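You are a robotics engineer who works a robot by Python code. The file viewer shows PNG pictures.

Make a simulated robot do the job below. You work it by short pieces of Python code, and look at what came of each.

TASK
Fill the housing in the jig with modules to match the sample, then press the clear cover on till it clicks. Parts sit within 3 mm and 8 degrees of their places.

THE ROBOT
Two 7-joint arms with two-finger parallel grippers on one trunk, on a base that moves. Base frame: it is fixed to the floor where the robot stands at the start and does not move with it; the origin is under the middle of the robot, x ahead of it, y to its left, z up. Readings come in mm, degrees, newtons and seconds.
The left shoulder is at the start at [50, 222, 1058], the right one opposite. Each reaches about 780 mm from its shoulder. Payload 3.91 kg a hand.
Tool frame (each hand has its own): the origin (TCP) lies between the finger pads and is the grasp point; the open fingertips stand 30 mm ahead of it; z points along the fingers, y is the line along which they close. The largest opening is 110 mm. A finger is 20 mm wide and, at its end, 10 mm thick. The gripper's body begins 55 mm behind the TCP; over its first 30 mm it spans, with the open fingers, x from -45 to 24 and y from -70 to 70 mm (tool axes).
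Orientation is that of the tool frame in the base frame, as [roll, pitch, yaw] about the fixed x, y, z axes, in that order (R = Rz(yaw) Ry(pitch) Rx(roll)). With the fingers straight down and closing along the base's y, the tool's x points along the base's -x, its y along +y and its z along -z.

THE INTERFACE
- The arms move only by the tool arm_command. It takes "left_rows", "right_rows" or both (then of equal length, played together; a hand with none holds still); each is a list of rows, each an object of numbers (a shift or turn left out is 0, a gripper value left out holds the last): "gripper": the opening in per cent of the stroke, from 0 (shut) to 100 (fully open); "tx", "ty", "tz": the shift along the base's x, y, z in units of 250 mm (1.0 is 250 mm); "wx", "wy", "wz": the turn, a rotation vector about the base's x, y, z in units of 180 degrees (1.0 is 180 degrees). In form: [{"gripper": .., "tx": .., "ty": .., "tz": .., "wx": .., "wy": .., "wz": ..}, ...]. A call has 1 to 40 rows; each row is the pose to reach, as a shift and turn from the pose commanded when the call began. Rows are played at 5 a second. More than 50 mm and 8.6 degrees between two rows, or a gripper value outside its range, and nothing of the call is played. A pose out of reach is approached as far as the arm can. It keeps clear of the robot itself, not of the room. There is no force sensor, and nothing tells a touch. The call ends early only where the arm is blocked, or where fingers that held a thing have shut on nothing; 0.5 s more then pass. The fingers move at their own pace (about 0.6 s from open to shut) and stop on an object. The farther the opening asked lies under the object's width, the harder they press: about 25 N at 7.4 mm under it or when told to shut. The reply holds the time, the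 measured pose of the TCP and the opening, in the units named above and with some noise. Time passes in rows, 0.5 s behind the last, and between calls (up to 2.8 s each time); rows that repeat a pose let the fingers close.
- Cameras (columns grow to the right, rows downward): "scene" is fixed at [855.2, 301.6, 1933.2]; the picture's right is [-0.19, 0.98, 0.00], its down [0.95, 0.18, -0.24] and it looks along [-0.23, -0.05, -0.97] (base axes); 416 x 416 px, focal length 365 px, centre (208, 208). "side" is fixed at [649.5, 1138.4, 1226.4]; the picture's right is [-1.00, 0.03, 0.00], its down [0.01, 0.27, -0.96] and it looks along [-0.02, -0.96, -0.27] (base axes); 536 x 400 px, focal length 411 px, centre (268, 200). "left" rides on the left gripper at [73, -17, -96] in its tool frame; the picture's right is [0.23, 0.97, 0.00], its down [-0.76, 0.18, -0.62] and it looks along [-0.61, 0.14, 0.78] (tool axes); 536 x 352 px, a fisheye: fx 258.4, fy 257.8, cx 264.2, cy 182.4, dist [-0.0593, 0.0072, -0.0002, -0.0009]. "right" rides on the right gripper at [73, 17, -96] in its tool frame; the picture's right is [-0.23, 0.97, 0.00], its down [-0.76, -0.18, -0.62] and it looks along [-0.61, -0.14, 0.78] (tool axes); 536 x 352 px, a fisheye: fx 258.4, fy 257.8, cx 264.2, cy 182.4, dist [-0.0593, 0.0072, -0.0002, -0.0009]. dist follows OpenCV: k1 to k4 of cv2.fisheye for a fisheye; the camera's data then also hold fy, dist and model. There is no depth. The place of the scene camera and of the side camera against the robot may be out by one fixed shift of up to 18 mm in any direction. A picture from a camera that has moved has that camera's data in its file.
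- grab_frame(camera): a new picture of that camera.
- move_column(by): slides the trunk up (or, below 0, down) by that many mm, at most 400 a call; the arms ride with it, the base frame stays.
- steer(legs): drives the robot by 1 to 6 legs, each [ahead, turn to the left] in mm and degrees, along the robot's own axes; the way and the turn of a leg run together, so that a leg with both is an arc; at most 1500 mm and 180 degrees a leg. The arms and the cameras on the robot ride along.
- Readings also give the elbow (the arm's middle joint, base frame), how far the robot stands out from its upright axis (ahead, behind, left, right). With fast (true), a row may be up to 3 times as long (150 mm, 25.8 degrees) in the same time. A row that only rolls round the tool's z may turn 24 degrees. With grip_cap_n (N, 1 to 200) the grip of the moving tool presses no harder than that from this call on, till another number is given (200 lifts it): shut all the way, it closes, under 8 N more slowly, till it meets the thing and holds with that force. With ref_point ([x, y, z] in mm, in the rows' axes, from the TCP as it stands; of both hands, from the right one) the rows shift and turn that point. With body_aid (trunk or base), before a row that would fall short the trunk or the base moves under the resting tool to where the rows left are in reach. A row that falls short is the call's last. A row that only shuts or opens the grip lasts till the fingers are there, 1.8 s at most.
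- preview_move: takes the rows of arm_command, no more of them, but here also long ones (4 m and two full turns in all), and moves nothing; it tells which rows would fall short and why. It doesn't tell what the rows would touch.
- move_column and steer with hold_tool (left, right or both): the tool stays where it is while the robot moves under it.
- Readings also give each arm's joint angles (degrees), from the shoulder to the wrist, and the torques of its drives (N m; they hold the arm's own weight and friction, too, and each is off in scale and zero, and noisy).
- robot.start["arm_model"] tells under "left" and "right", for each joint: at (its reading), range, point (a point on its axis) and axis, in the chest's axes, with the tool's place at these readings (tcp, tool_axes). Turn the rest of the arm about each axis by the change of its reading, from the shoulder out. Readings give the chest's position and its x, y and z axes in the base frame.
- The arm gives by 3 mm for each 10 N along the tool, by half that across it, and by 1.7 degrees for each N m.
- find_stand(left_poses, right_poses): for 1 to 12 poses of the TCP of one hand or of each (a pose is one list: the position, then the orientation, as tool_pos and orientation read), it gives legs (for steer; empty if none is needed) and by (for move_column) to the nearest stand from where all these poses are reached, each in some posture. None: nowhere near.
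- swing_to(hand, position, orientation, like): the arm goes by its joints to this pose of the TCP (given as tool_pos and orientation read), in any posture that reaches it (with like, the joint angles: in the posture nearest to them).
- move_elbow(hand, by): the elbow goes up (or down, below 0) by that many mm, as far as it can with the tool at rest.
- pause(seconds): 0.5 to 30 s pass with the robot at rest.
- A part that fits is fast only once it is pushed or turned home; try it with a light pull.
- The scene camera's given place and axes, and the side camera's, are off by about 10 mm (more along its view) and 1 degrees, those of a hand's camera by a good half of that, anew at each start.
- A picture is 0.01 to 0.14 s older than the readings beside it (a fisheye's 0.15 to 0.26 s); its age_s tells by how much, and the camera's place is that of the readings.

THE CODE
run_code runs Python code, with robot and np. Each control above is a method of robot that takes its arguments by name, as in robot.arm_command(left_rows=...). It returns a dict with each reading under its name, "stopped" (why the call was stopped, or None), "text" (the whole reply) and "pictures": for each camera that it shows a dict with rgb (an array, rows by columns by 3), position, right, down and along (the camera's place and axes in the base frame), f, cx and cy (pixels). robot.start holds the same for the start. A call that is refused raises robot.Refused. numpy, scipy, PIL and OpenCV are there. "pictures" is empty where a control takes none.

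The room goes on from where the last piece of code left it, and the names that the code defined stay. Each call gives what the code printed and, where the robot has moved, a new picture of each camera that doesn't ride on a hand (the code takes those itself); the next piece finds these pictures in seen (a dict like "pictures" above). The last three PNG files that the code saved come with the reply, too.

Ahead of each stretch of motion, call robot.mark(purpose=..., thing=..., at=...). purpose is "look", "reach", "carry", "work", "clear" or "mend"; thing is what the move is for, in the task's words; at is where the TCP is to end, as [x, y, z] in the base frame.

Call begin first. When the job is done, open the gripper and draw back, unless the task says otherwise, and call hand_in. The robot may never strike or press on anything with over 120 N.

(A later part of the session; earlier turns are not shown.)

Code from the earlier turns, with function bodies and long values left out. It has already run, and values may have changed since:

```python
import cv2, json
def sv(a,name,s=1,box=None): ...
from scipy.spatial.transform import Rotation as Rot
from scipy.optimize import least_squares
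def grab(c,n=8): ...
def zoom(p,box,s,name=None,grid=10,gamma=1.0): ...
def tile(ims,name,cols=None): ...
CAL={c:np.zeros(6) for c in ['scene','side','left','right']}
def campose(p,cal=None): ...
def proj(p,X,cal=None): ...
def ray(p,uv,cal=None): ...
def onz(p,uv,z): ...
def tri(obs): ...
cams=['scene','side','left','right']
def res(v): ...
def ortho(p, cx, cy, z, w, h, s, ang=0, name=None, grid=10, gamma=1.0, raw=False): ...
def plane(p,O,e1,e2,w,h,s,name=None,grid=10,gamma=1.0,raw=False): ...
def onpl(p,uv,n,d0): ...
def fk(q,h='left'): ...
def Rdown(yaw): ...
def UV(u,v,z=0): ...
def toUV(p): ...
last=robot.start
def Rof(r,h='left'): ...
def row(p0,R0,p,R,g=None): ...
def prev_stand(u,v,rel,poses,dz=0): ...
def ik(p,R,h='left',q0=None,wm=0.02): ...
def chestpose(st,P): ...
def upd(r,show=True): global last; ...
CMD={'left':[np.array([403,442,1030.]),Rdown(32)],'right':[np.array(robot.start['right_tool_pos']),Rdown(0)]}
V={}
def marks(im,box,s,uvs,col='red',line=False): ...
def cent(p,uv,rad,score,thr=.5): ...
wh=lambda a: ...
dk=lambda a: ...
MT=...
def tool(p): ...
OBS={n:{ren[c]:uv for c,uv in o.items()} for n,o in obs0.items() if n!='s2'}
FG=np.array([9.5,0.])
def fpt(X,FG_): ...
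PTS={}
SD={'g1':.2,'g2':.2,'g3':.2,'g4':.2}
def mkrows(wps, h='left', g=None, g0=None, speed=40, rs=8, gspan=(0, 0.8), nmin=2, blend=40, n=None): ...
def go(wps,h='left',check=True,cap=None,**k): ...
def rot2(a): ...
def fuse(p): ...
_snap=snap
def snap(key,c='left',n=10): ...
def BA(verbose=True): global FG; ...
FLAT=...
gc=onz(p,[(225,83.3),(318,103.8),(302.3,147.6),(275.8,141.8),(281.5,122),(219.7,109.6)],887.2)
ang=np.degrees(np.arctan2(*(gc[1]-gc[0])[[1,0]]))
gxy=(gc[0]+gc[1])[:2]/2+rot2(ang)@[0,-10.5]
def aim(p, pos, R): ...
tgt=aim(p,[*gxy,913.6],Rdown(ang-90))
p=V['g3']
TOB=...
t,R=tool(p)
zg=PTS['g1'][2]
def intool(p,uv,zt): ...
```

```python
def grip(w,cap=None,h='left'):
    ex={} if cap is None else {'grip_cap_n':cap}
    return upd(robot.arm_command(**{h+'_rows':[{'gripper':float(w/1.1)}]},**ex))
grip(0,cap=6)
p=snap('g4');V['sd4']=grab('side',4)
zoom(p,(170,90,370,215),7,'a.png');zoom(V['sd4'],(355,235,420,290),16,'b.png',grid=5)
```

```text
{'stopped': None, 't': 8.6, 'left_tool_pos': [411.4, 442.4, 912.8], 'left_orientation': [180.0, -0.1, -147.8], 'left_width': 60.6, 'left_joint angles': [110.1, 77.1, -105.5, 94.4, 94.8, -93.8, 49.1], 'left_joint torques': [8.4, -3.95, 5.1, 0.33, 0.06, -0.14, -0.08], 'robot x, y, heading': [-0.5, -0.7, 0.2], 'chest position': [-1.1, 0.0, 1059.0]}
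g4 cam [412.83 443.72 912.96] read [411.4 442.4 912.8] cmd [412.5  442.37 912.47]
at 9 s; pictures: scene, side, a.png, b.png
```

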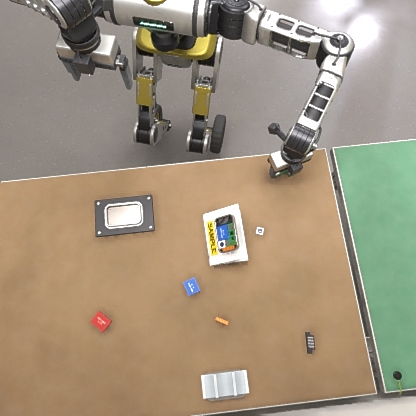

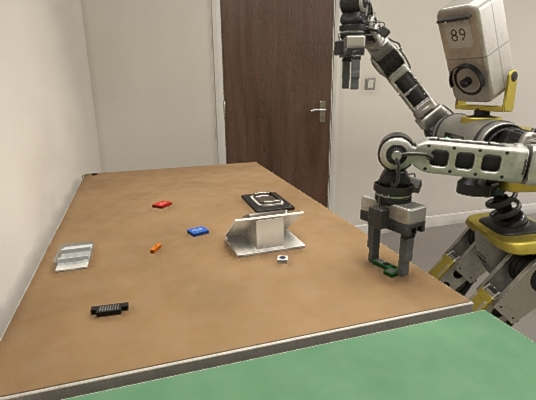

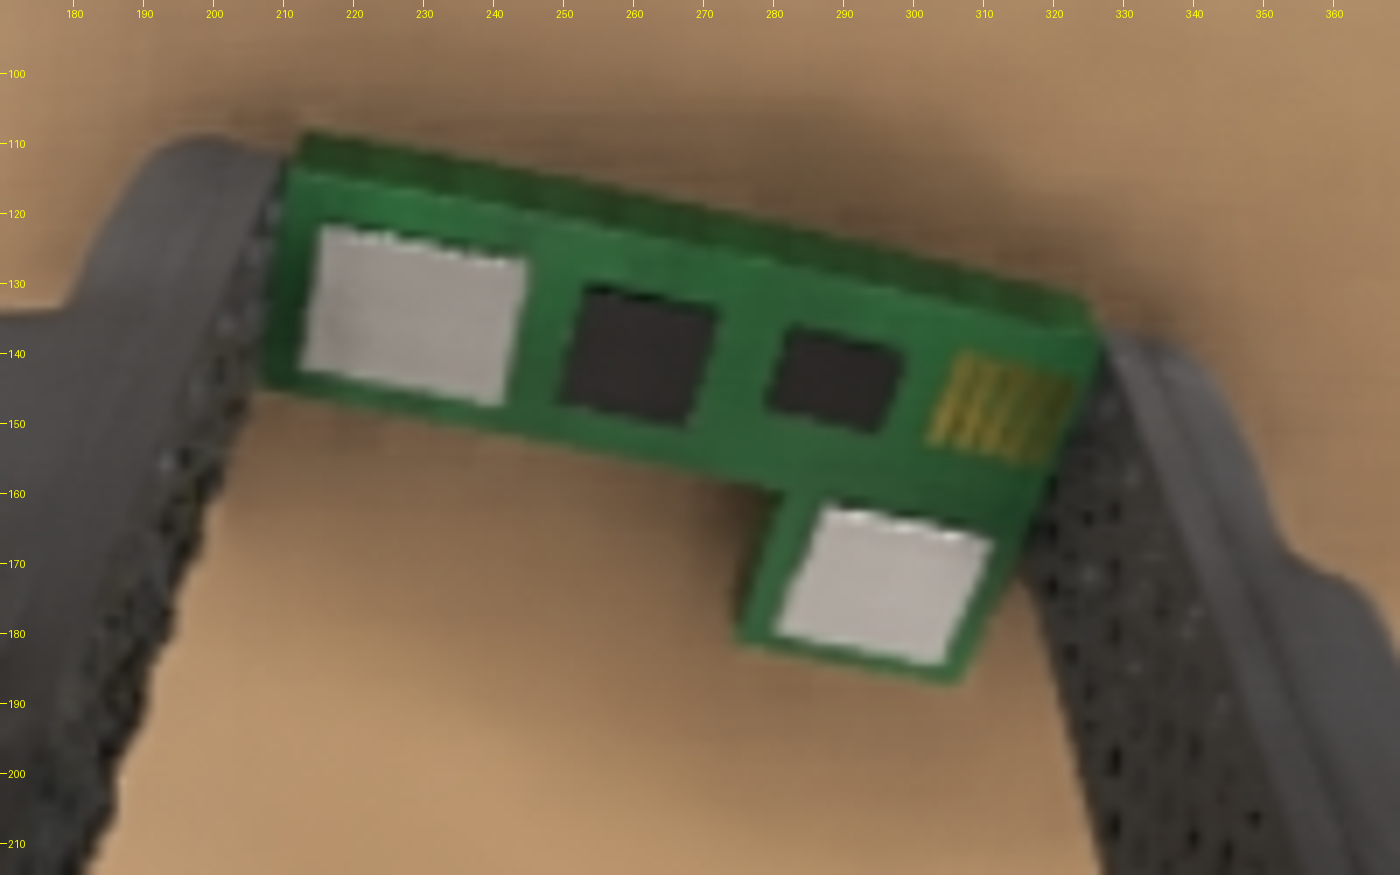

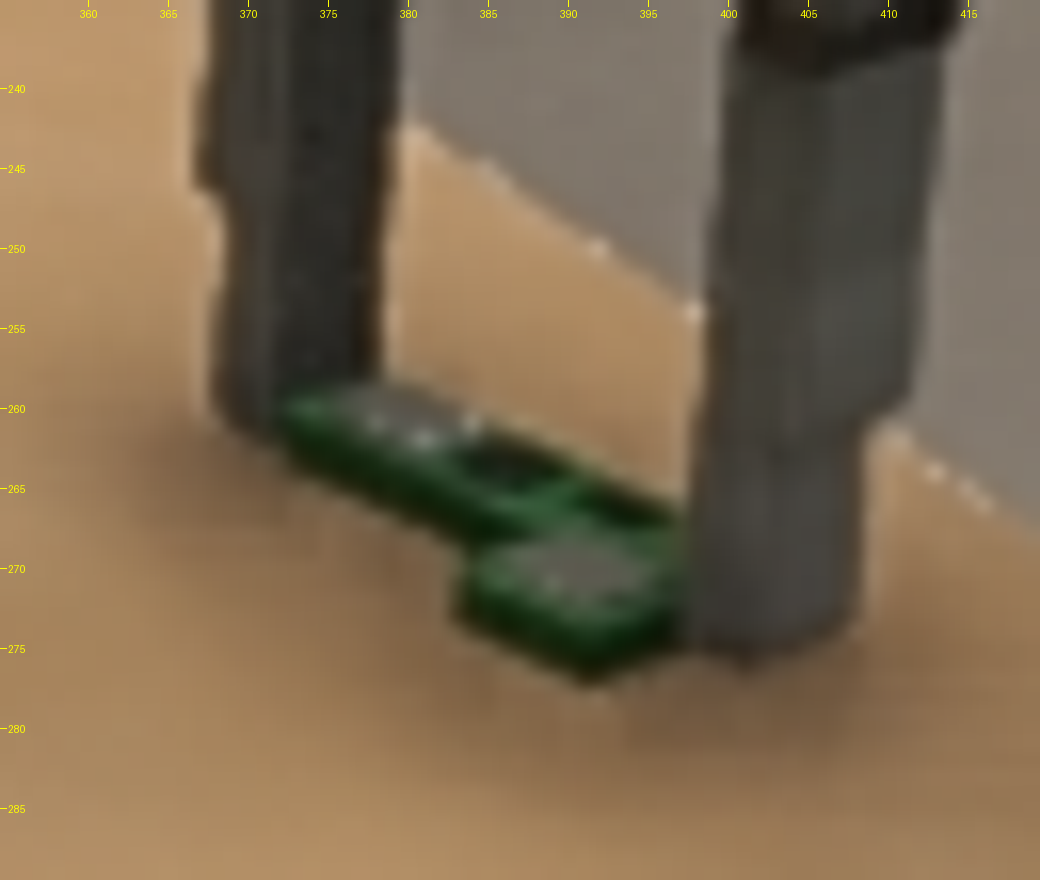

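```python
p=V['g4']
c4=np.array([c[0] for c in [cent(p,(229,134),24,wh),cent(p,(295,172),23,wh),cent(p,(261,140),13,dk),cent(p,(288,143),12,dk)]])
c3=np.array([OBS[n]['g3'] for n in['g1','g2','g3','g4']])
for c in (c3,c4):
    X=intool(p,c,26.5);print(X,np.linalg.norm(X[0]-X[1]))
print(intool(p,[(211,113.5),(327.2,138),(306.6,187.6),(274.3,181.6),(281,159.2),(206.3,144.6)],26.7))
print(p['age_s'])
from scipy.ndimage import map_coordinates
def shift(a,b,box):
    A=a['rgb'][box[1]:box[3],box[0]:box[2]].mean(2).astype(np.float32);B=b['rgb'][box[1]:box[3],box[0]:box[2]].mean(2).astype(np.float32)
    M=np.eye(2,3,dtype=np.float32);cc,M=cv2.findTransformECC(A,B,M,cv2.MOTION_TRANSLATION,(3,100,1e-6),None,1);return M[:,2],cc
print('wrist in side',shift(V['sd3'],V['sd4'],(365,125,430,205)))
print('far things in hand cam',shift(V['g3'],V['g4'],(380,60,470,160)),shift(V['g3'],V['g4'],(20,120,110,200)))
tile([zoom(V['g3'],(0,0,536,352),1.5,grid=50),zoom(V['g4'],(0,0,536,352),1.5,grid=50)],'a.png')
```

```text
[[  1.87 -20.66  26.5 ]
 [-13.89  19.4   26.5 ]
 [  2.05  -4.16  26.5 ]
 [  3.47  10.35  26.5 ]] 43.04525120174666
[[  0.22 -19.47  26.5 ]
 [-15.87  21.3   26.5 ]
 [  0.44  -2.77  26.5 ]
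 [  1.81  12.06  26.5 ]] 43.83117587131665
[[ 10.22 -30.29  26.7 ]
 [ 10.21  30.96  26.7 ]
 [-24.72  31.04  26.7 ]
 [-24.67  11.04  26.7 ]
 [ -8.71  10.68  26.7 ]
 [ -8.39 -30.49  26.7 ]]
0.248
wrist in side (array([-0.12, -0.01], dtype=float32), 0.9971215483908902)
far things in hand cam (array([-0.18,  0.53], dtype=float32), 0.9911464562933817) (array([-1.46,  1.46], dtype=float32), 0.9557796780680637)
at 9 s; pictures: a.png
```

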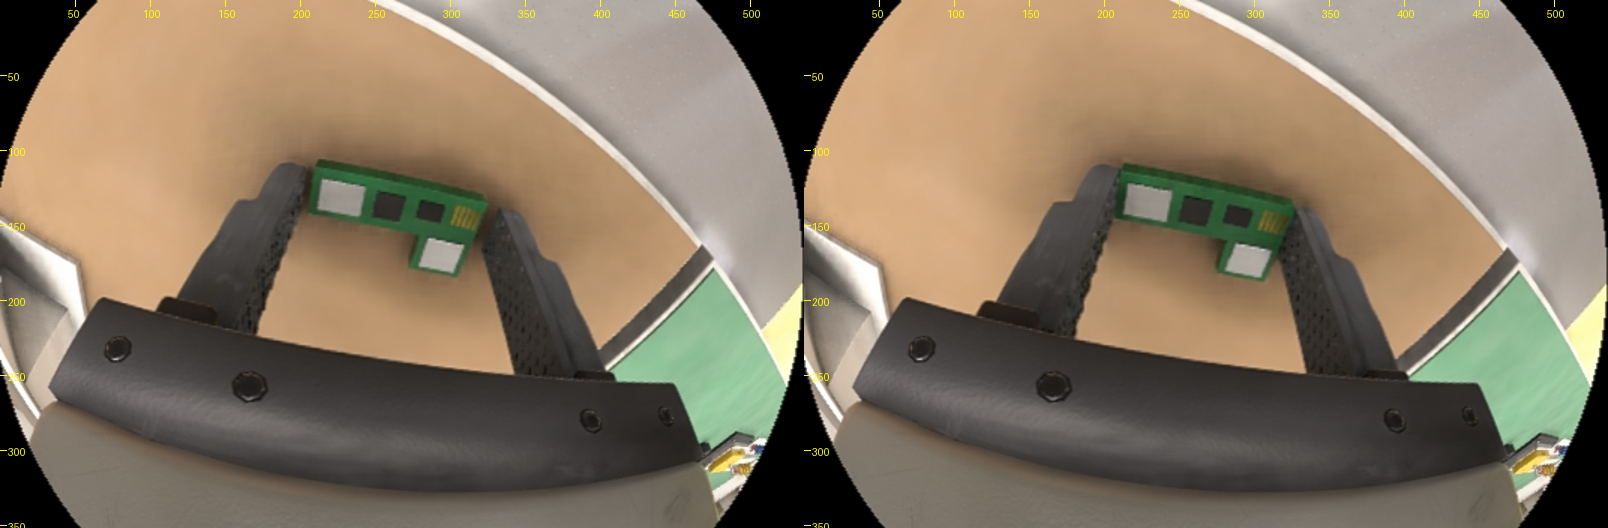

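```python
import inspect
for n,c in zip(['g1','g2','g3','g4'],c4): OBS[n]['g4']=tuple(c)
# the side pictures are newer: keep settled copies of the tool poses for them
for k in('g2','g3'):
    V[k+'s']={a:b for a,b in V[k].items() if a!='adj'}
TOB=[(a,(b+'s' if a=='side' and b in('g2','g3') else b),X,uv,sd) for a,b,X,uv,sd in TOB]
V['g2']['position']=V['g2']['position']+[-.7,0,4.4];V['g3']['position']=V['g3']['position']+[.2,0,2.1]
ASD={'g2':[.8,.8,1.5,.1,.1,.1],'g3':[.7,.7,1,.1,.1,.1],'g4':[2,2,.6,.1,.1,.5],'g1':[1,1,1,.15,.15,.1]}
def BA(verbose=True):
    global FG
    names=[n for n in OBS if len(OBS[n])>1]; X0=np.array([PTS[n] if n in PTS else tri([(V[c],uv) for c,uv in OBS[n].items()]) for n in names])
    byv={}
    for i,n in enumerate(names):
        for c,uv in OBS[n].items(): byv.setdefault(c,[]).append((i,*uv,SD.get(n,.5)))
    byv={c:np.array(a) for c,a in byv.items()}
    hv=[c for c in byv if V[c]['name'] in('left','right')]; o=26+6*len(hv)
    W={c:{k:v for k,v in V[c].items() if k!='rgb'} for c in V}
    def res(v):
        cal={c:v[6*i:6*i+6] for i,c in enumerate(cams)}; X=v[o:].reshape(-1,3); r=[]
        for i,c in enumerate(hv):
            W[c]['adj']=v[26+6*i:32+6*i]; r.append(W[c]['adj']/np.array(ASD.get(c,[.7,.7,.6,.1,.1,.1])))
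        for c,a in byv.items():
            sd=a[:,3:4] if c in hv else .5
            r.append(((proj(W[c],X[a[:,0].astype(int)],cal[W[c]['name']])-a[:,1:3])/sd).ravel())
        tl={b:tool(W[b]) for b in set(t[1] for t in TOB)}
        for a,b,Xt,uv,sd in TOB:
            t,R=tl[b]; r.append((proj(W[a],t+R@fpt(Xt,v[24:26]),cal[W[a]['name']])-uv)/sd)
        for c in cams:
            r.append(cal[c]/(np.array([12,12,18,.8,.8,.8]) if c in('scene','side') else np.array([4,4,12,.6,.6,.6])))
        r.append((v[24:26]-[10,0])/[1,.7])
        for grp,sd in FLAT:
            z=np.array([X[names.index(n),2] for n in grp if n in names]); r.append((z-z.mean())/sd)
        return np.concatenate(r)
    v0=np.r_[np.concatenate([CAL[c] for c in cams]),FG,np.concatenate([V[c].get('adj',np.zeros(6)) for c in hv]),X0.ravel()]
    sol=least_squares(res,v0,loss='soft_l1',f_scale=2,x_scale='jac',max_nfev=12)
    cov=np.sqrt(np.diag(np.linalg.pinv(sol.jac.T@sol.jac)))
    for i,c in enumerate(cams): CAL[c]=sol.x[6*i:6*i+6]; print(c,CAL[c],cov[6*i:6*i+6])
    for i,c in enumerate(hv): V[c]['adj']=sol.x[26+6*i:32+6*i]; print(' adj',c,V[c]['adj'])
    FG=sol.x[24:26]; print('FG',FG,cov[24:26],'rms',np.sqrt(np.mean(sol.fun**2)))
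    for n,x,s in zip(names,sol.x[o:].reshape(-1,3),cov[o:].reshape(-1,3)):
        PTS[n]=x
        if verbose is True or (verbose and n.startswith(verbose)): print(n,x,s,' '.join('%s(%.1f,%.1f)'%(c,*(proj(V[c],x)-uv)) for c,uv in OBS[n].items()))
    print(' '.join('%s(%.1f,%.1f)'%(a,*(proj(V[a],tool(V[b])[0]+tool(V[b])[1]@fpt(Xt,FG))-uv)) for a,b,Xt,uv,sd in TOB))
BA('g')
t,R=tool(V['g4']);zg=PTS['g1'][2];print(t,'top in tool',t[2]-zg)
print(intool(V['g4'],[(211,113.5),(327.2,138),(306.6,187.6),(274.3,181.6),(281,159.2),(206.3,144.6)],t[2]-zg+.3))
for th in(6,7,8):print(th,intool(V['g4'],[(213,107.8),(324,131.6)],t[2]-zg+.3+th))
```

```text
scene [-7.94 -6.95 11.52  1.48  0.23  0.35] [7.1  8.87 3.06 0.47 0.36 0.16]
side [ 3.84  5.25 -8.72 -0.68 -0.65  0.23] [2.8  2.32 2.56 0.14 0.18 0.14]
left [-1.35  2.84 10.13 -0.16 -0.01  0.  ] [0.49 0.55 0.82 0.22 0.18 0.1 ]
right [-2.02  2.14 15.65 -0.    0.16 -0.06] [0.6  0.53 0.76 0.21 0.2  0.12]
 adj R0 [-0.24  0.26  0.15  0.02  0.01  0.03]
 adj L0 [ 0.69 -0.3   0.33 -0.02 -0.08 -0.06]
 adj g1 [-0.85 -0.21 -1.11 -0.03  0.08  0.04]
 adj g2 [-0.25  0.14 -3.59 -0.02 -0.01 -0.01]
 adj g3 [ 0.85  0.04 -0.17  0.02  0.   -0.04]
 adj g4 [ 0.51 -0.81  0.1  -0.07 -0.05 -0.41]
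FG [9.64 0.93] [0.1  0.26] rms 0.5259673152523578
g1 [422.69 424.79 887.53] [0.5  0.48 0.69] scene(0.3,-0.0) side(0.8,0.3) L0(-0.1,0.0) g1(0.1,-0.0) g2(0.2,0.1) g3(-0.1,-0.1) g4(-0.2,0.1)
g2 [414.66 467.37 887.61] [0.51 0.58 0.68] scene(0.1,0.0) side(0.5,0.4) L0(0.1,0.0) g1(-0.1,0.1) g2(-0.1,0.0) g3(0.0,0.1) g4(0.1,-0.2)
g3 [413.72 438.78 887.55] [0.49 0.49 0.69] scene(0.0,-0.1) side(-0.2,0.3) L0(0.0,0.1) g1(0.0,-0.1) g2(0.0,-0.1) g3(-0.0,-0.0) g4(0.0,0.1)
g4 [404.82 450.49 887.5 ] [0.49 0.52 0.71] g1(0.0,-0.1) L0(0.1,-0.1) g2(-0.1,-0.1) g3(0.0,0.1) g4(-0.0,0.0)
g1(0.2,0.1) g1(0.5,-0.1) g1(-0.2,-0.2) g1(-0.4,-0.4) side(0.5,-0.2) side(0.1,-0.1) side(-0.1,0.0) side(-0.3,0.3) side(0.4,-0.1) side(-0.3,-0.2) R0(-0.2,-0.1) R0(0.2,-0.0) R0(0.2,0.1) R0(-0.3,0.1) g2(0.0,-0.1) g2(-0.1,0.3) g2(0.1,0.2) g2(0.2,0.0) side(-0.6,-0.2) side(-0.7,-0.1) side(-1.2,-0.1) g3(-0.2,-0.1) g3(0.1,0.0) g3(0.2,-0.1) side(0.4,-0.7) side(-0.5,-0.4)
[413.08 441.74 912.96] top in tool 25.4271422273016
[[ 10.67 -30.06  25.73]
 [ 10.66  30.58  25.73]
 [-23.92  30.66  25.73]
 [-23.88  10.86  25.73]
 [ -8.07  10.5   25.73]
 [ -7.76 -30.27  25.73]]
6 [[ 11.3  -30.21  31.73]
 [ 11.16  29.86  31.73]]
7 [[ 10.86 -30.32  32.73]
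 [ 10.72  30.23  32.73]]
8 [[ 10.42 -30.44  33.73]
 [ 10.28  30.61  33.73]]
at 9 s; pictures: none, as the robot has not moved
```

```python
def mkrows(wps,h='left',g=None,speed=42,rs=8,gat=0,nmin=2,blend=40,n=None):
    p0,R0=CMD[h]; Ps=[p0]+[np.array(w[0],float) for w in wps]; W=[np.zeros(3)]
    for w in wps:
        rv=Rot.from_matrix(w[1]@R0.T).as_rotvec(); a=np.linalg.norm(rv)
        if a>1e-6:
            alt=rv*(a-2*np.pi)/a
            if np.linalg.norm(alt-W[-1])<np.linalg.norm(rv-W[-1]): rv=alt
        W.append(rv)
    Q=np.c_[np.array(Ps),np.array(W)]; pts=[Q[0]]
    for i in range(1,len(Q)-1):
        a,b,c=Q[i-1],Q[i],Q[i+1]; la=np.linalg.norm((a-b)[:3])+1e-9; lc=np.linalg.norm((c-b)[:3])+1e-9
        A=b+(a-b)*min(.5,blend/la); C=b+(c-b)*min(.5,blend/lc)
        for t in np.linspace(0,1,12): pts.append((1-t)**2*A+2*t*(1-t)*b+t*t*C)
    pts.append(Q[-1]); pts=np.array(pts); d=np.diff(pts,axis=0)
    ds=np.maximum(np.linalg.norm(d[:,:3],axis=1)/speed,np.degrees(np.linalg.norm(d[:,3:],axis=1))/rs)+1e-9; s=np.r_[0,np.cumsum(ds)]
    N=max(nmin,n or 0)
    while True:
        k=np.arange(N); v=np.minimum(np.interp(k,[0,1,2],[.35,.75,1]),np.interp(N-1-k,[0,1,2,3,4],[.004,.12,.4,.75,1]))
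        if v.sum()>=s[-1]: break
        N+=1
    ss=np.cumsum(v)/v.sum()*s[-1]; out=np.stack([np.interp(ss,s,pts[:,j]) for j in range(6)],1); rows=[]
    for i,o in enumerate(out):
        dd=(o[:3]-p0)/250; w=o[3:]/np.pi
        r=dict(tx=float(dd[0]),ty=float(dd[1]),tz=float(dd[2]),wx=float(w[0]),wy=float(w[1]),wz=float(w[2]))
        if g is not None and (i+1)/N>=gat: r['gripper']=float(np.clip(g/1.1,0,100))
        rows.append(r)
    return rows
c=CMD['left'][0]
wl=[(c+[0,0,90],CMD['left'][1]),([392,64,1035],Rdown(15))]; wr=[([330,-340,1040],Rdown(10))]
rl=mkrows(wl);rr=mkrows(wr,'right',n=len(rl))
t=robot.preview_move(left_rows=rl,right_rows=rr)['text'];print(len(rl),t)
if t.startswith('every'):
    robot.mark(purpose='carry',thing='green board module',at=[621,6,925])
    r=upd(robot.arm_command(left_rows=rl,right_rows=rr));print(r['text'])
    CMD['left']=[np.array(wl[-1][0],float),wl[-1][1]];CMD['right']=[np.array(wr[-1][0],float),wr[-1][1]]
    p=snap('c1');q=snap('r1','right')
    zoom(p,(0,0,536,352),2,'a.png',grid=50);zoom(q,(0,0,536,352),2,'b.png',grid=50)
```

```text
15 every row is in reach
{'stopped': None, 't': 11.8, 'left_tool_pos': [393.3, 62.8, 1035.3], 'left_orientation': [-179.8, 0.1, -165.0], 'left_width': 60.6, 'left_joint angles': [120.0, 25.5, -94.7, 98.6, 117.9, -94.1, 88.0], 'left_joint torques': [11.3, -0.17, 4.7, -2.53, 0.01, -0.06, -0.09], 'robot x, y, heading': [-0.5, -0.7, 0.2], 'chest position': [-1.1, 0.0, 1059.2]}
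t: 11.8
left_tool_pos: [393.3, 62.8, 1035.3]
left_orientation: [-179.8, 0.1, -165.0]
left_width: 60.6
left_joint angles: [120.0, 25.5, -94.7, 98.6, 117.9, -94.1, 88.0]
left_joint torques: [11.3, -0.17, 4.7, -2.53, 0.01, -0.06, -0.09]
left_elbow: [288.7, 333.2, 1196.4]
right_tool_pos: [328.0, -340.2, 1041.4]
right_orientation: [-180.0, 0.0, -169.9]
right_width: 109.9
right_joint angles: [139.4, 75.1, -109.9, 115.0, -66.5, 110.0, -148.1]
right_joint torques: [4.9, -7.03, 5.72, -1.53, 0.15, 0.1, 0.07]
right_elbow: [116.5, -503.3, 1125.8]
left joints allow a turn about the tool's z of: [260.0, -110.0]
right joints allow a turn about the tool's z of: [320.0, -20.0]
trunk travel left (down, up): [-300.0, 183.0]
robot x, y, heading: [-0.5, -0.7, 0.2]
stands out: [439.0, 293.0, 390.0, 570.0]
chest position: [-1.1, 0.0, 1059.2]
chest axes: [[1.0, 0.0, 0.0], [0.0, 1.0, 0.0], [0.0, 0.0, 1.0]]
c1 cam [ 391.52   64.11 1035.  ] read [ 393.3   62.8 1035.3] cmd [ 392.   64. 1035.]
r1 cam [ 329.01 -340.47 1041.3 ] read [ 328.  -340.2 1041.4] cmd [ 330. -340. 1040.]
at 12 s; pictures: scene, side, a.png, b.png
```

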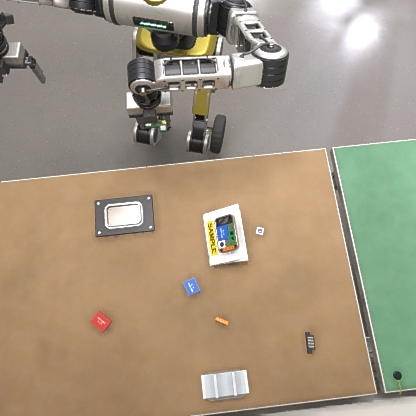

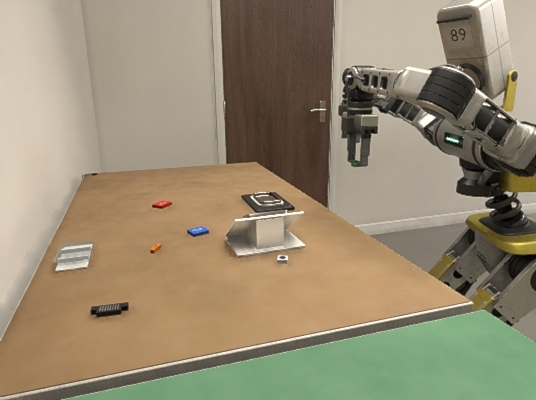

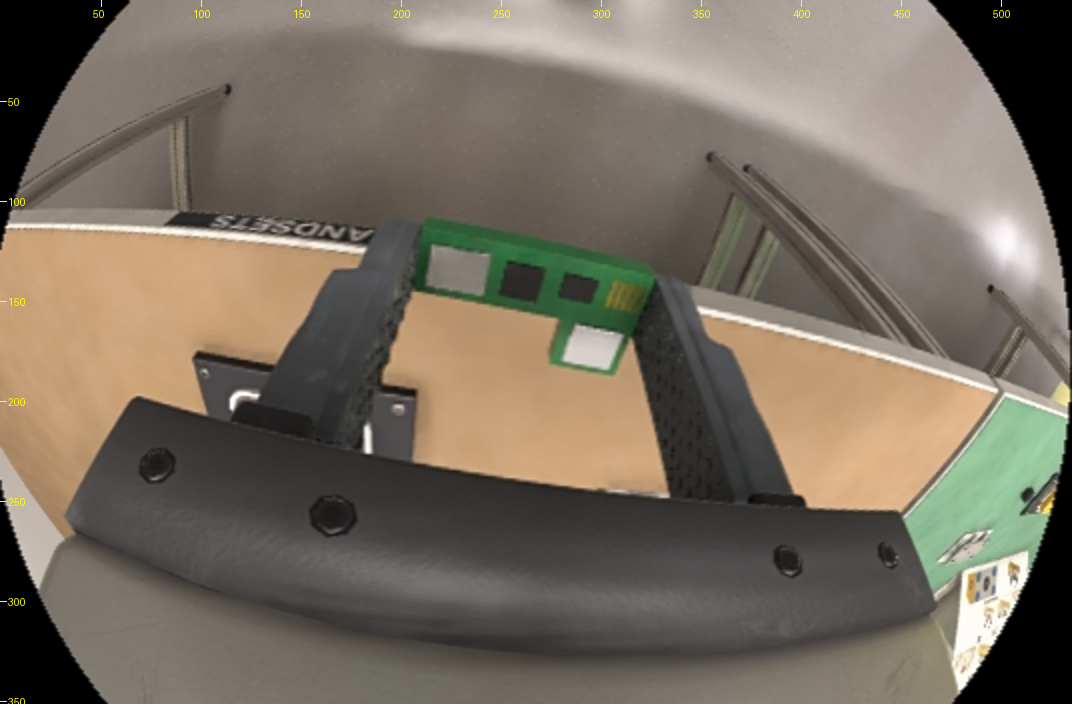

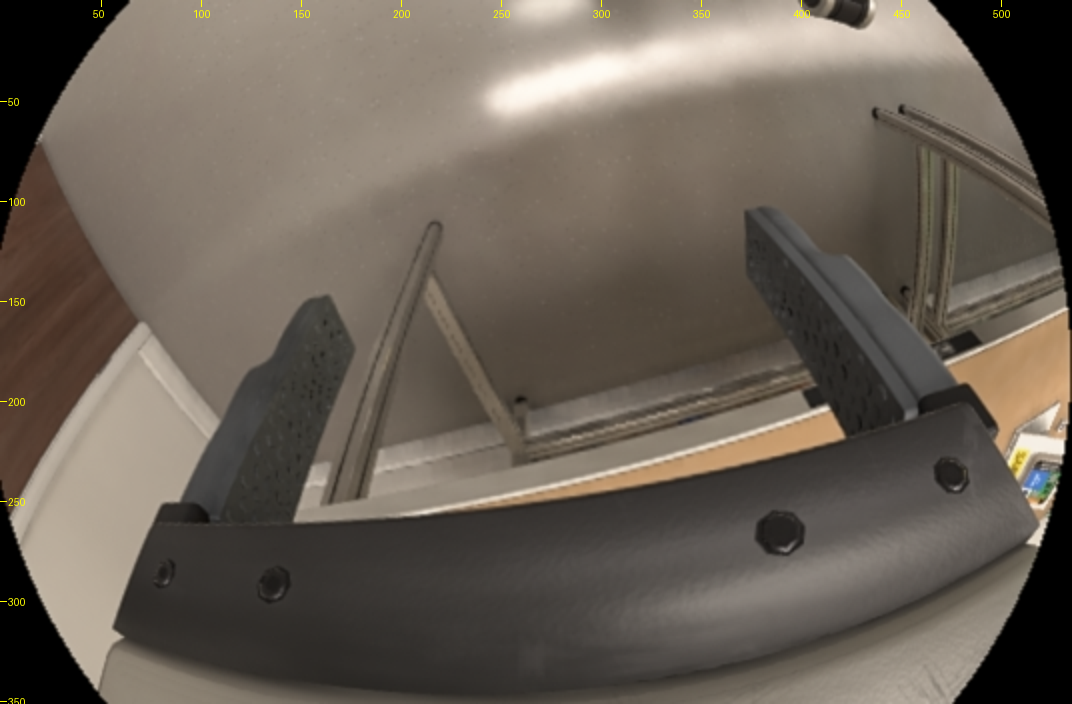

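```python
def simlegs(st,legs):
    x,y,h=st;out=[]
    for d,a in legs:
        for i in range(20):
            h+=a/40;x+=d/20*np.cos(np.radians(h));y+=d/20*np.sin(np.radians(h));h+=a/40;out.append((x,y,h))
    return np.array(out)
legs=[[60,26],[170,0],[60,-24.5]]
print(simlegs(last['robot x, y, heading'],legs)[-1])
def drive(legs,**k):
    a=last['robot x, y, heading']; r=upd(robot.steer(legs=legs,**k)); b=r['robot x, y, heading']
    Rz=Rot.from_euler('z',b[2]-a[2],degrees=True).as_matrix()
    for h in CMD:
        if k.get('hold_tool') in (h,'both'): continue
        CMD[h]=[Rz@(CMD[h][0]-[a[0],a[1],0])+[b[0],b[1],0],Rz@CMD[h][1]]
    return r
r=drive(legs);print(r['text'])
p=snap('c2');q=snap('r2','right')
zoom(p,(0,0,536,352),2.5,'a.png',grid=50);zoom(q,(0,0,536,352),2,'b.png',grid=50)
```

```text
[267.74 102.29   1.7 ]
{'stopped': None, 't': 16.0, 'left_tool_pos': [660.6, 177.4, 1035.1], 'left_orientation': [-179.9, 0.0, -163.5], 'left_width': 60.6, 'left_joint angles': [119.9, 25.5, -94.6, 98.4, 117.8, -94.2, 87.9], 'left_joint torques': [11.24, 0.27, 4.63, -2.0, -0.01, -0.06, -0.09], 'robot x, y, heading': [270.1, 101.6, 1.5], 'chest position': [270.7, 104.6, 1058.4]}
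t: 16.0
left_tool_pos: [660.6, 177.4, 1035.1]
left_orientation: [-179.9, 0.0, -163.5]
left_width: 60.6
left_joint angles: [119.9, 25.5, -94.6, 98.4, 117.8, -94.2, 87.9]
left_joint torques: [11.24, 0.27, 4.63, -2.0, -0.01, -0.06, -0.09]
left_elbow: [553.1, 443.2, 1195.0]
right_tool_pos: [609.7, -225.8, 1041.0]
right_orientation: [179.9, 0.0, -168.3]
right_width: 109.9
right_joint angles: [139.2, 75.0, -109.8, 115.0, -66.5, 110.0, -148.0]
right_joint torques: [4.58, -6.36, 5.65, -1.35, 0.02, 0.0, 0.06]
right_elbow: [401.4, -398.1, 1122.6]
trunk travel left (down, up): [-300.0, 183.0]
robot x, y, heading: [270.1, 101.6, 1.5]
stands out: [440.0, 293.0, 390.0, 570.0]
chest position: [270.7, 104.6, 1058.4]
chest axes: [[0.9996, 0.0278, 0.0], [-0.0278, 0.9996, -0.0002], [0.0, 0.0002, 1.0]]
c2 cam [ 661.73  178.12 1034.99] read [ 660.6  177.4 1035.1] cmd [ 661.03  175.19 1035.  ]
r2 cam [ 610.91 -226.54 1041.22] read [ 609.7 -225.8 1041. ] cmd [ 608.21 -230.11 1040.  ]
at 16 s; pictures: scene, side, a.png, b.png
```

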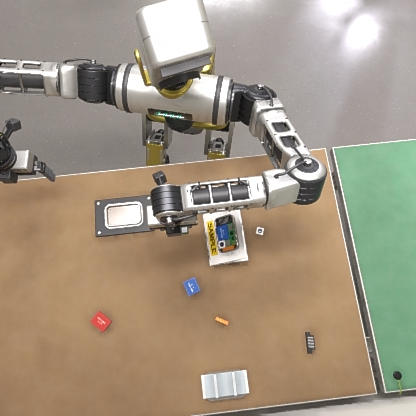

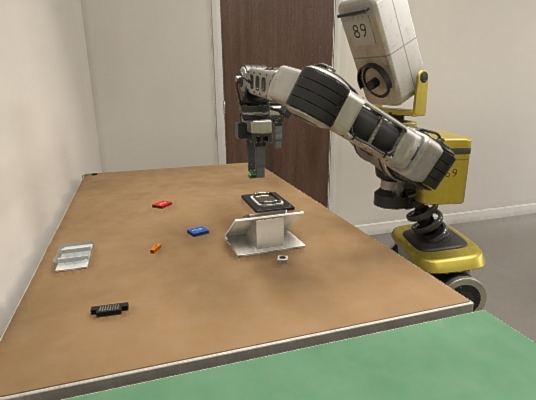

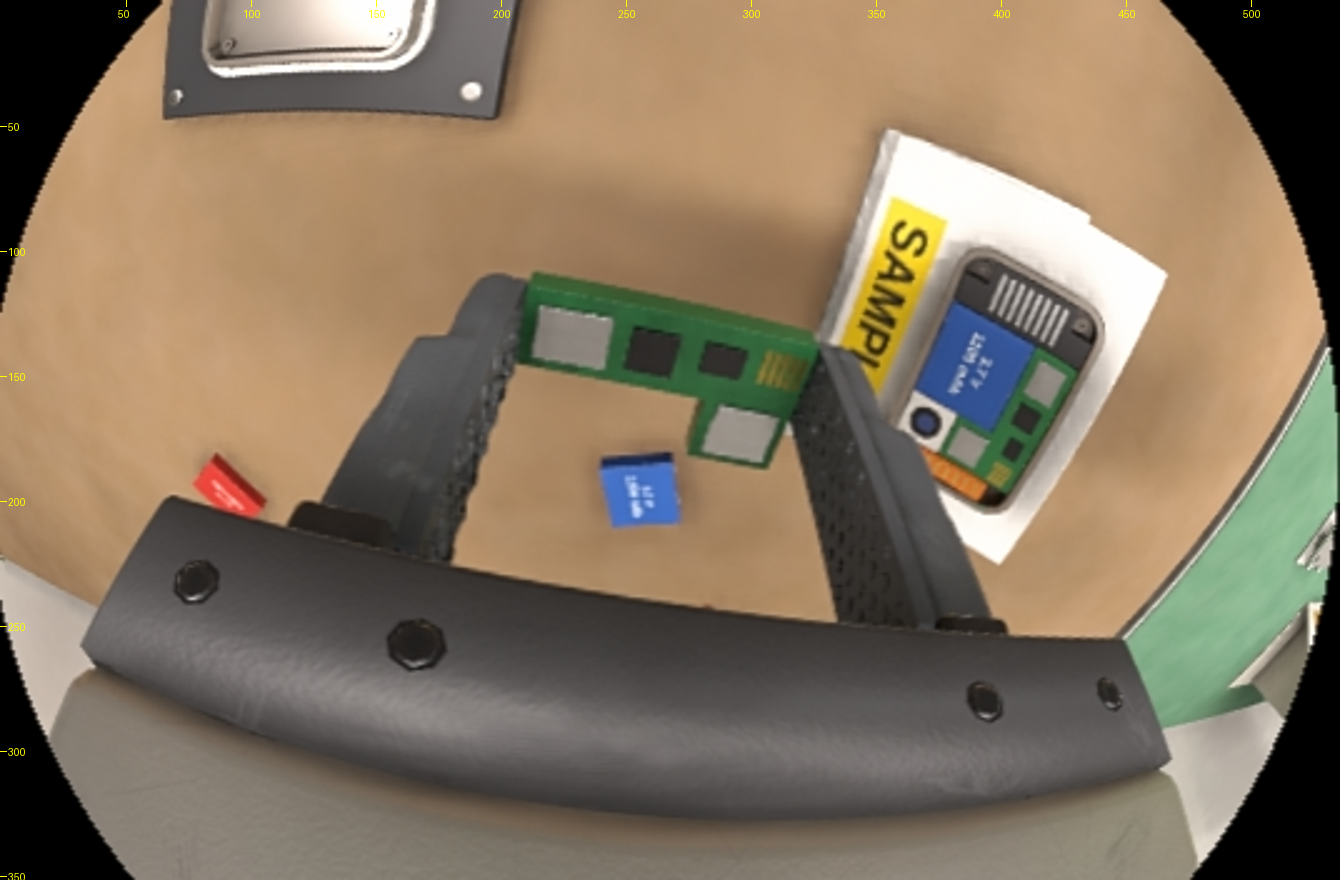

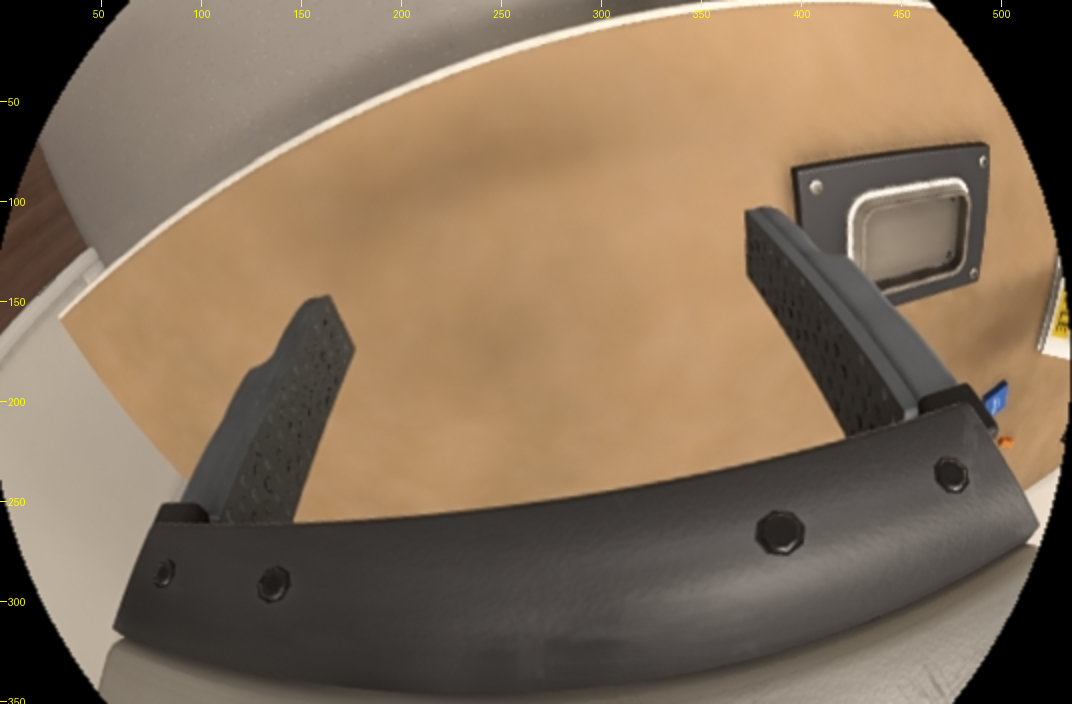

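```python
p=snap('c2',n=30)
zoom(p,(345,85,455,215),9,'a.png')
tile([zoom(p,(x-15,y-15,x+15,y+15),12,grid=5) for x,y in[(357,53),(464,109),(399,222),(70,38),(190,38),(255,195)]]+[zoom(V['r2'],(x-15,y-15,x+15,y+15),12,grid=5) for x,y in[(405,92),(488,80),(485,135)]],'b.png',3)
```

```text
c2 cam [ 661.73  178.12 1034.99] read [ 660.6  177.4 1035.1] cmd [ 661.03  175.19 1035.  ]
at 16 s; pictures: a.png, b.png
```

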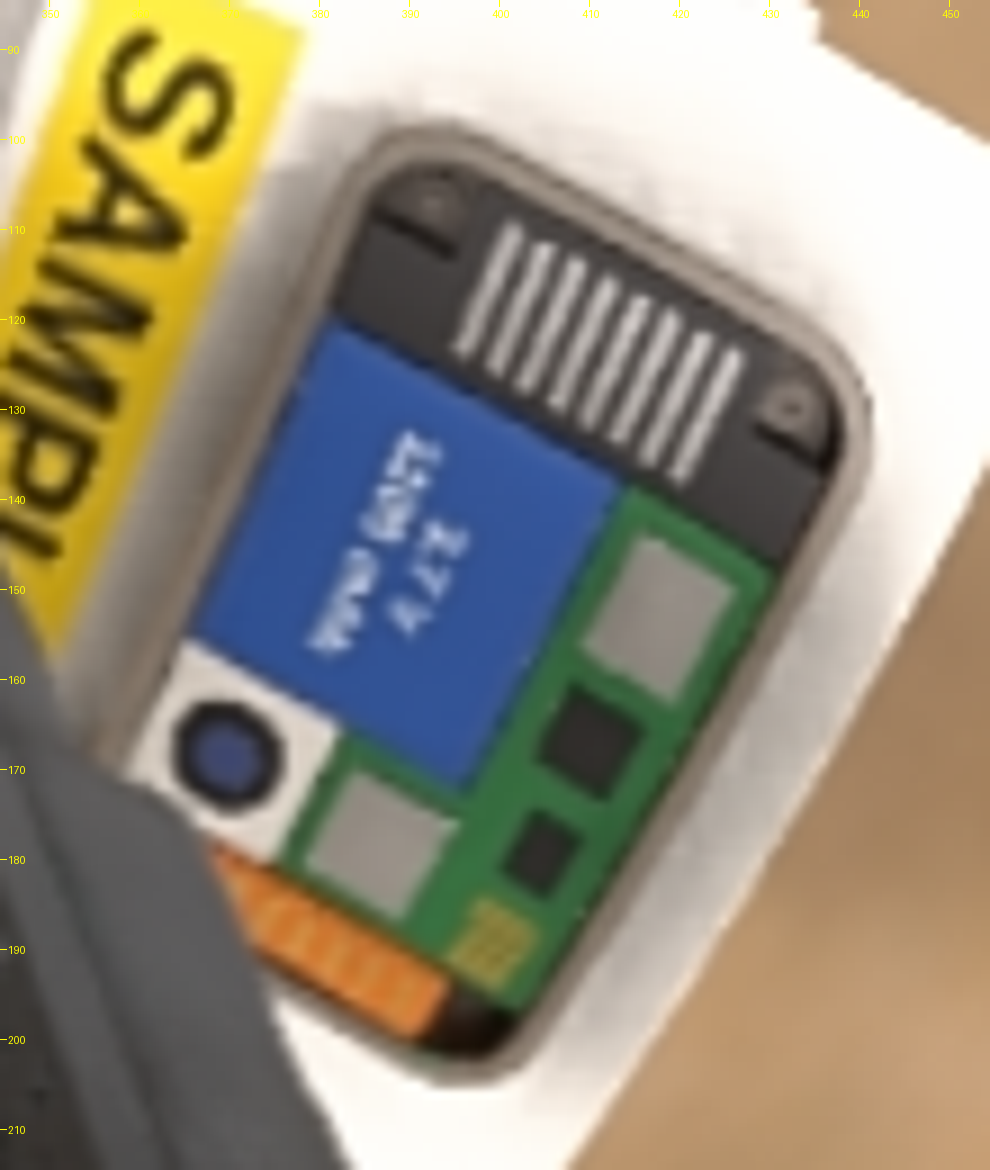

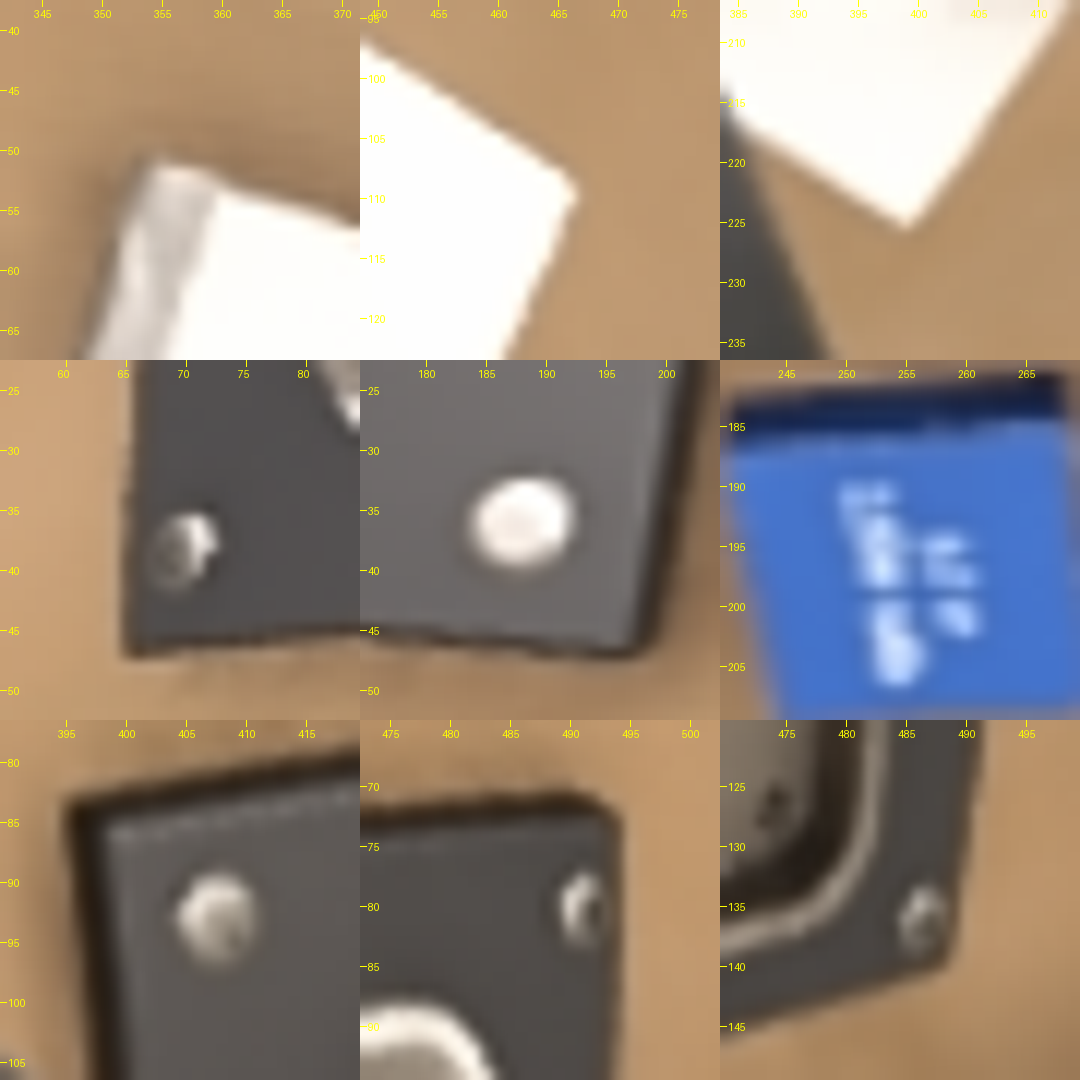

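```python
p=V['c2']
OBS['j4']['c2']=(69.7,38.5);OBS['j3']['c2']=(187.9,36);OBS['j1']['r2']=(407.6,93);OBS['j2']['r2']=(491.2,80.2);OBS['j3']['r2']=(486.5,136)
OBS['s1']['c2']=(466.8,109.7);OBS['blue']['c2']=(255.8,197.3)
ASD['c2']=ASD['r2']=[2,2,.6,.1,.1,.2]
BA(('j','s','b'))
# green board model: a along its length, b toward its outer edge; origin at outer edge's middle
Xg=intool(V['g4'],c4,25.45); GM=np.c_[Xg[:,1]-.26,Xg[:,0]-10.66]; print(GM)
cs=np.array([cent(p,(417.5,153),11,wh)[0],(386.7,178.3),(410,167),(404.5,179.3)]);cs[0]=(417.6,153.3);print(cs)
mod=np.r_[GM,[[-30.3,-18.5],[10.3,-18.6]]]; uvs=np.r_[cs,[(413.8,138.2),(395.7,173)]]
def sres(v):
    R=Rot.from_euler('xz',[v[3],v[4]],degrees=True).as_matrix(); O=v[:3]
    r=[(proj(p,O+np.c_[mod,np.zeros(len(mod))]@R.T)-uvs).ravel()]
    a0,a1,b0,b1,h=v[5:10]; Xc=O+np.array([[a0,b0,h],[a0,b1,h],[a1,b1,h]])@R.T
    r.append((proj(p,Xc)-[(359.8,53.3),(466.8,109.7),(399,225.8)]).ravel());r.append((Xc[1]-PTS['s1'])/3)
    return np.concatenate(r)
s=least_squares(sres,[620,330,950,40,17,-70,70,-80,20,-10]);print(s.x,s.fun)
Rs=Rot.from_euler('xz',s.x[3:5],degrees=True).as_matrix();Os=s.x[:3]
plane(p,Os+Rs@[-5,-27,0],Rs[:,0],Rs[:,1],120,80,12,'a.png',grid=5,gamma=.8)
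JC=np.mean([PTS['j%d'%i] for i in(1,2,3,4)],0);d=PTS['j2']-PTS['j1']+PTS['j3']-PTS['j4'];JA=np.degrees(np.arctan2(d[1],d[0]));print(JC,JA)
tile([ortho(V[k],JC[0],JC[1],893,130,90,6,JA) for k in('c2','r2','R0','scene')],'b.png',2)
```

```text
scene [-5.07 -6.85 13.61  1.5   0.11  0.34] [6.7  8.86 2.73 0.47 0.35 0.15]
side [ 4.58  5.93 -6.93 -0.63 -0.68  0.24] [2.7  2.26 2.31 0.14 0.17 0.13]
left [-1.31  2.22 10.54 -0.38 -0.03 -0.03] [0.45 0.5  0.76 0.2  0.17 0.09]
right [-2.06  1.96 16.1  -0.05  0.2  -0.11] [0.54 0.5  0.72 0.19 0.18 0.12]
 adj R0 [-0.09  0.65  0.18  0.06 -0.02  0.06]
 adj r2 [-1.23 -0.98 -0.26 -0.05  0.03 -0.  ]
 adj L0 [ 0.57 -0.24  0.21 -0.02 -0.04 -0.05]
 adj c2 [ 1.1  -2.44  0.3  -0.   -0.05  0.02]
 adj g1 [-0.59 -0.52 -1.21 -0.03  0.11  0.03]
 adj g2 [ 0.16  0.02 -3.5  -0.02 -0.    0.  ]
 adj g3 [ 1.11 -0.15  0.59  0.   -0.04 -0.03]
 adj g4 [ 1.42 -1.29  0.44  0.   -0.01 -0.05]
FG [9.62 0.76] [0.1  0.24] rms 0.5109419997787437
j1 [615.61 -76.1  889.84] [1.2  1.13 1.23] scene(-0.2,0.1) R0(0.0,0.1) r2(0.1,-0.1)
j2 [572.51  65.58 889.83] [1.06 1.12 1.21] scene(-0.1,0.1) R0(0.4,-0.0) L0(-0.5,-0.3) r2(-0.1,0.2)
j3 [655.78  90.88 889.87] [1.12 1.06 1.22] scene(-0.0,-0.1) R0(0.3,-0.2) c2(-0.1,0.2) r2(-0.3,-0.3)
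j4 [698.91 -50.04 889.84] [1.4  1.35 1.23] scene(0.1,0.1) R0(-0.0,0.3) c2(0.0,-0.2)
blue [798.27 239.49 887.51] [1.32 1.15 1.08] scene(-0.0,-0.5) side(0.1,0.1) g1(0.3,-0.1) c2(-0.2,0.4)
blk [884.06 580.96 887.89] [1.75 1.82 1.23] scene(0.0,0.3) side(0.2,0.0)
s1 [559.32 325.85 956.1 ] [0.81 0.78 0.85] scene(0.2,0.4) side(0.2,0.3) L0(-0.1,0.3) R0(-0.1,0.1) c2(0.2,-0.2)
s3 [554.91 336.4  884.73] [1.5  0.82 1.89] L0(-0.4,0.1) R0(-0.1,-0.5) g1(0.1,0.3)
jc2 [558.89  71.32 888.37] [1.13 1.17 1.18] scene(-0.3,-0.0) side(0.3,-0.2) R0(0.2,0.2)
jc3 [663.21 103.29 888.7 ] [1.27 1.27 1.21] scene(-0.2,0.1) side(0.2,0.7) R0(0.0,0.1)
jc4 [712.05 -57.86 888.49] [1.51 1.44 1.22] scene(0.2,0.1) side(-0.1,-0.3) R0(-0.1,-0.1)
g1(0.1,0.1) g1(0.4,-0.2) g1(-0.2,-0.2) g1(-0.4,-0.5) side(0.6,-0.2) side(0.3,-0.1) side(-0.2,0.0) side(-0.3,0.2) side(0.4,-0.0) side(-0.4,-0.2) R0(-0.3,-0.2) R0(0.0,-0.1) R0(0.3,0.2) R0(-0.3,0.2) g2(0.1,-0.1) g2(-0.0,0.3) g2(0.1,0.2) g2(0.1,0.0) side(-0.5,-0.0) side(-0.6,-0.0) side(-1.1,0.0) g3(-0.2,-0.1) g3(0.0,0.1) g3(0.1,-0.1) side(0.4,-0.5) side(-0.4,-0.2)
[[-19.6   -9.82]
 [ 20.61 -25.72]
 [ -3.15  -9.6 ]
 [ 11.47  -8.24]]
[[417.6 153.3]
 [386.7 178.3]
 [410.  167. ]
 [404.5 179.3]]
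[643.22 330.72 955.55  35.91  18.59 -80.73  70.34 -97.7   17.99 -12.56] [-0.36 -0.49 -0.71 -0.41 -0.08 -0.07 -0.13  0.13  0.6   0.49  0.65  0.31  0.02 -0.05 -0.19 -0.06  0.22  0.16  0.13 -0.02 -0.06]
[635.7    7.58 889.84] 106.96854641805206
at 16 s; pictures: a.png, b.png
```

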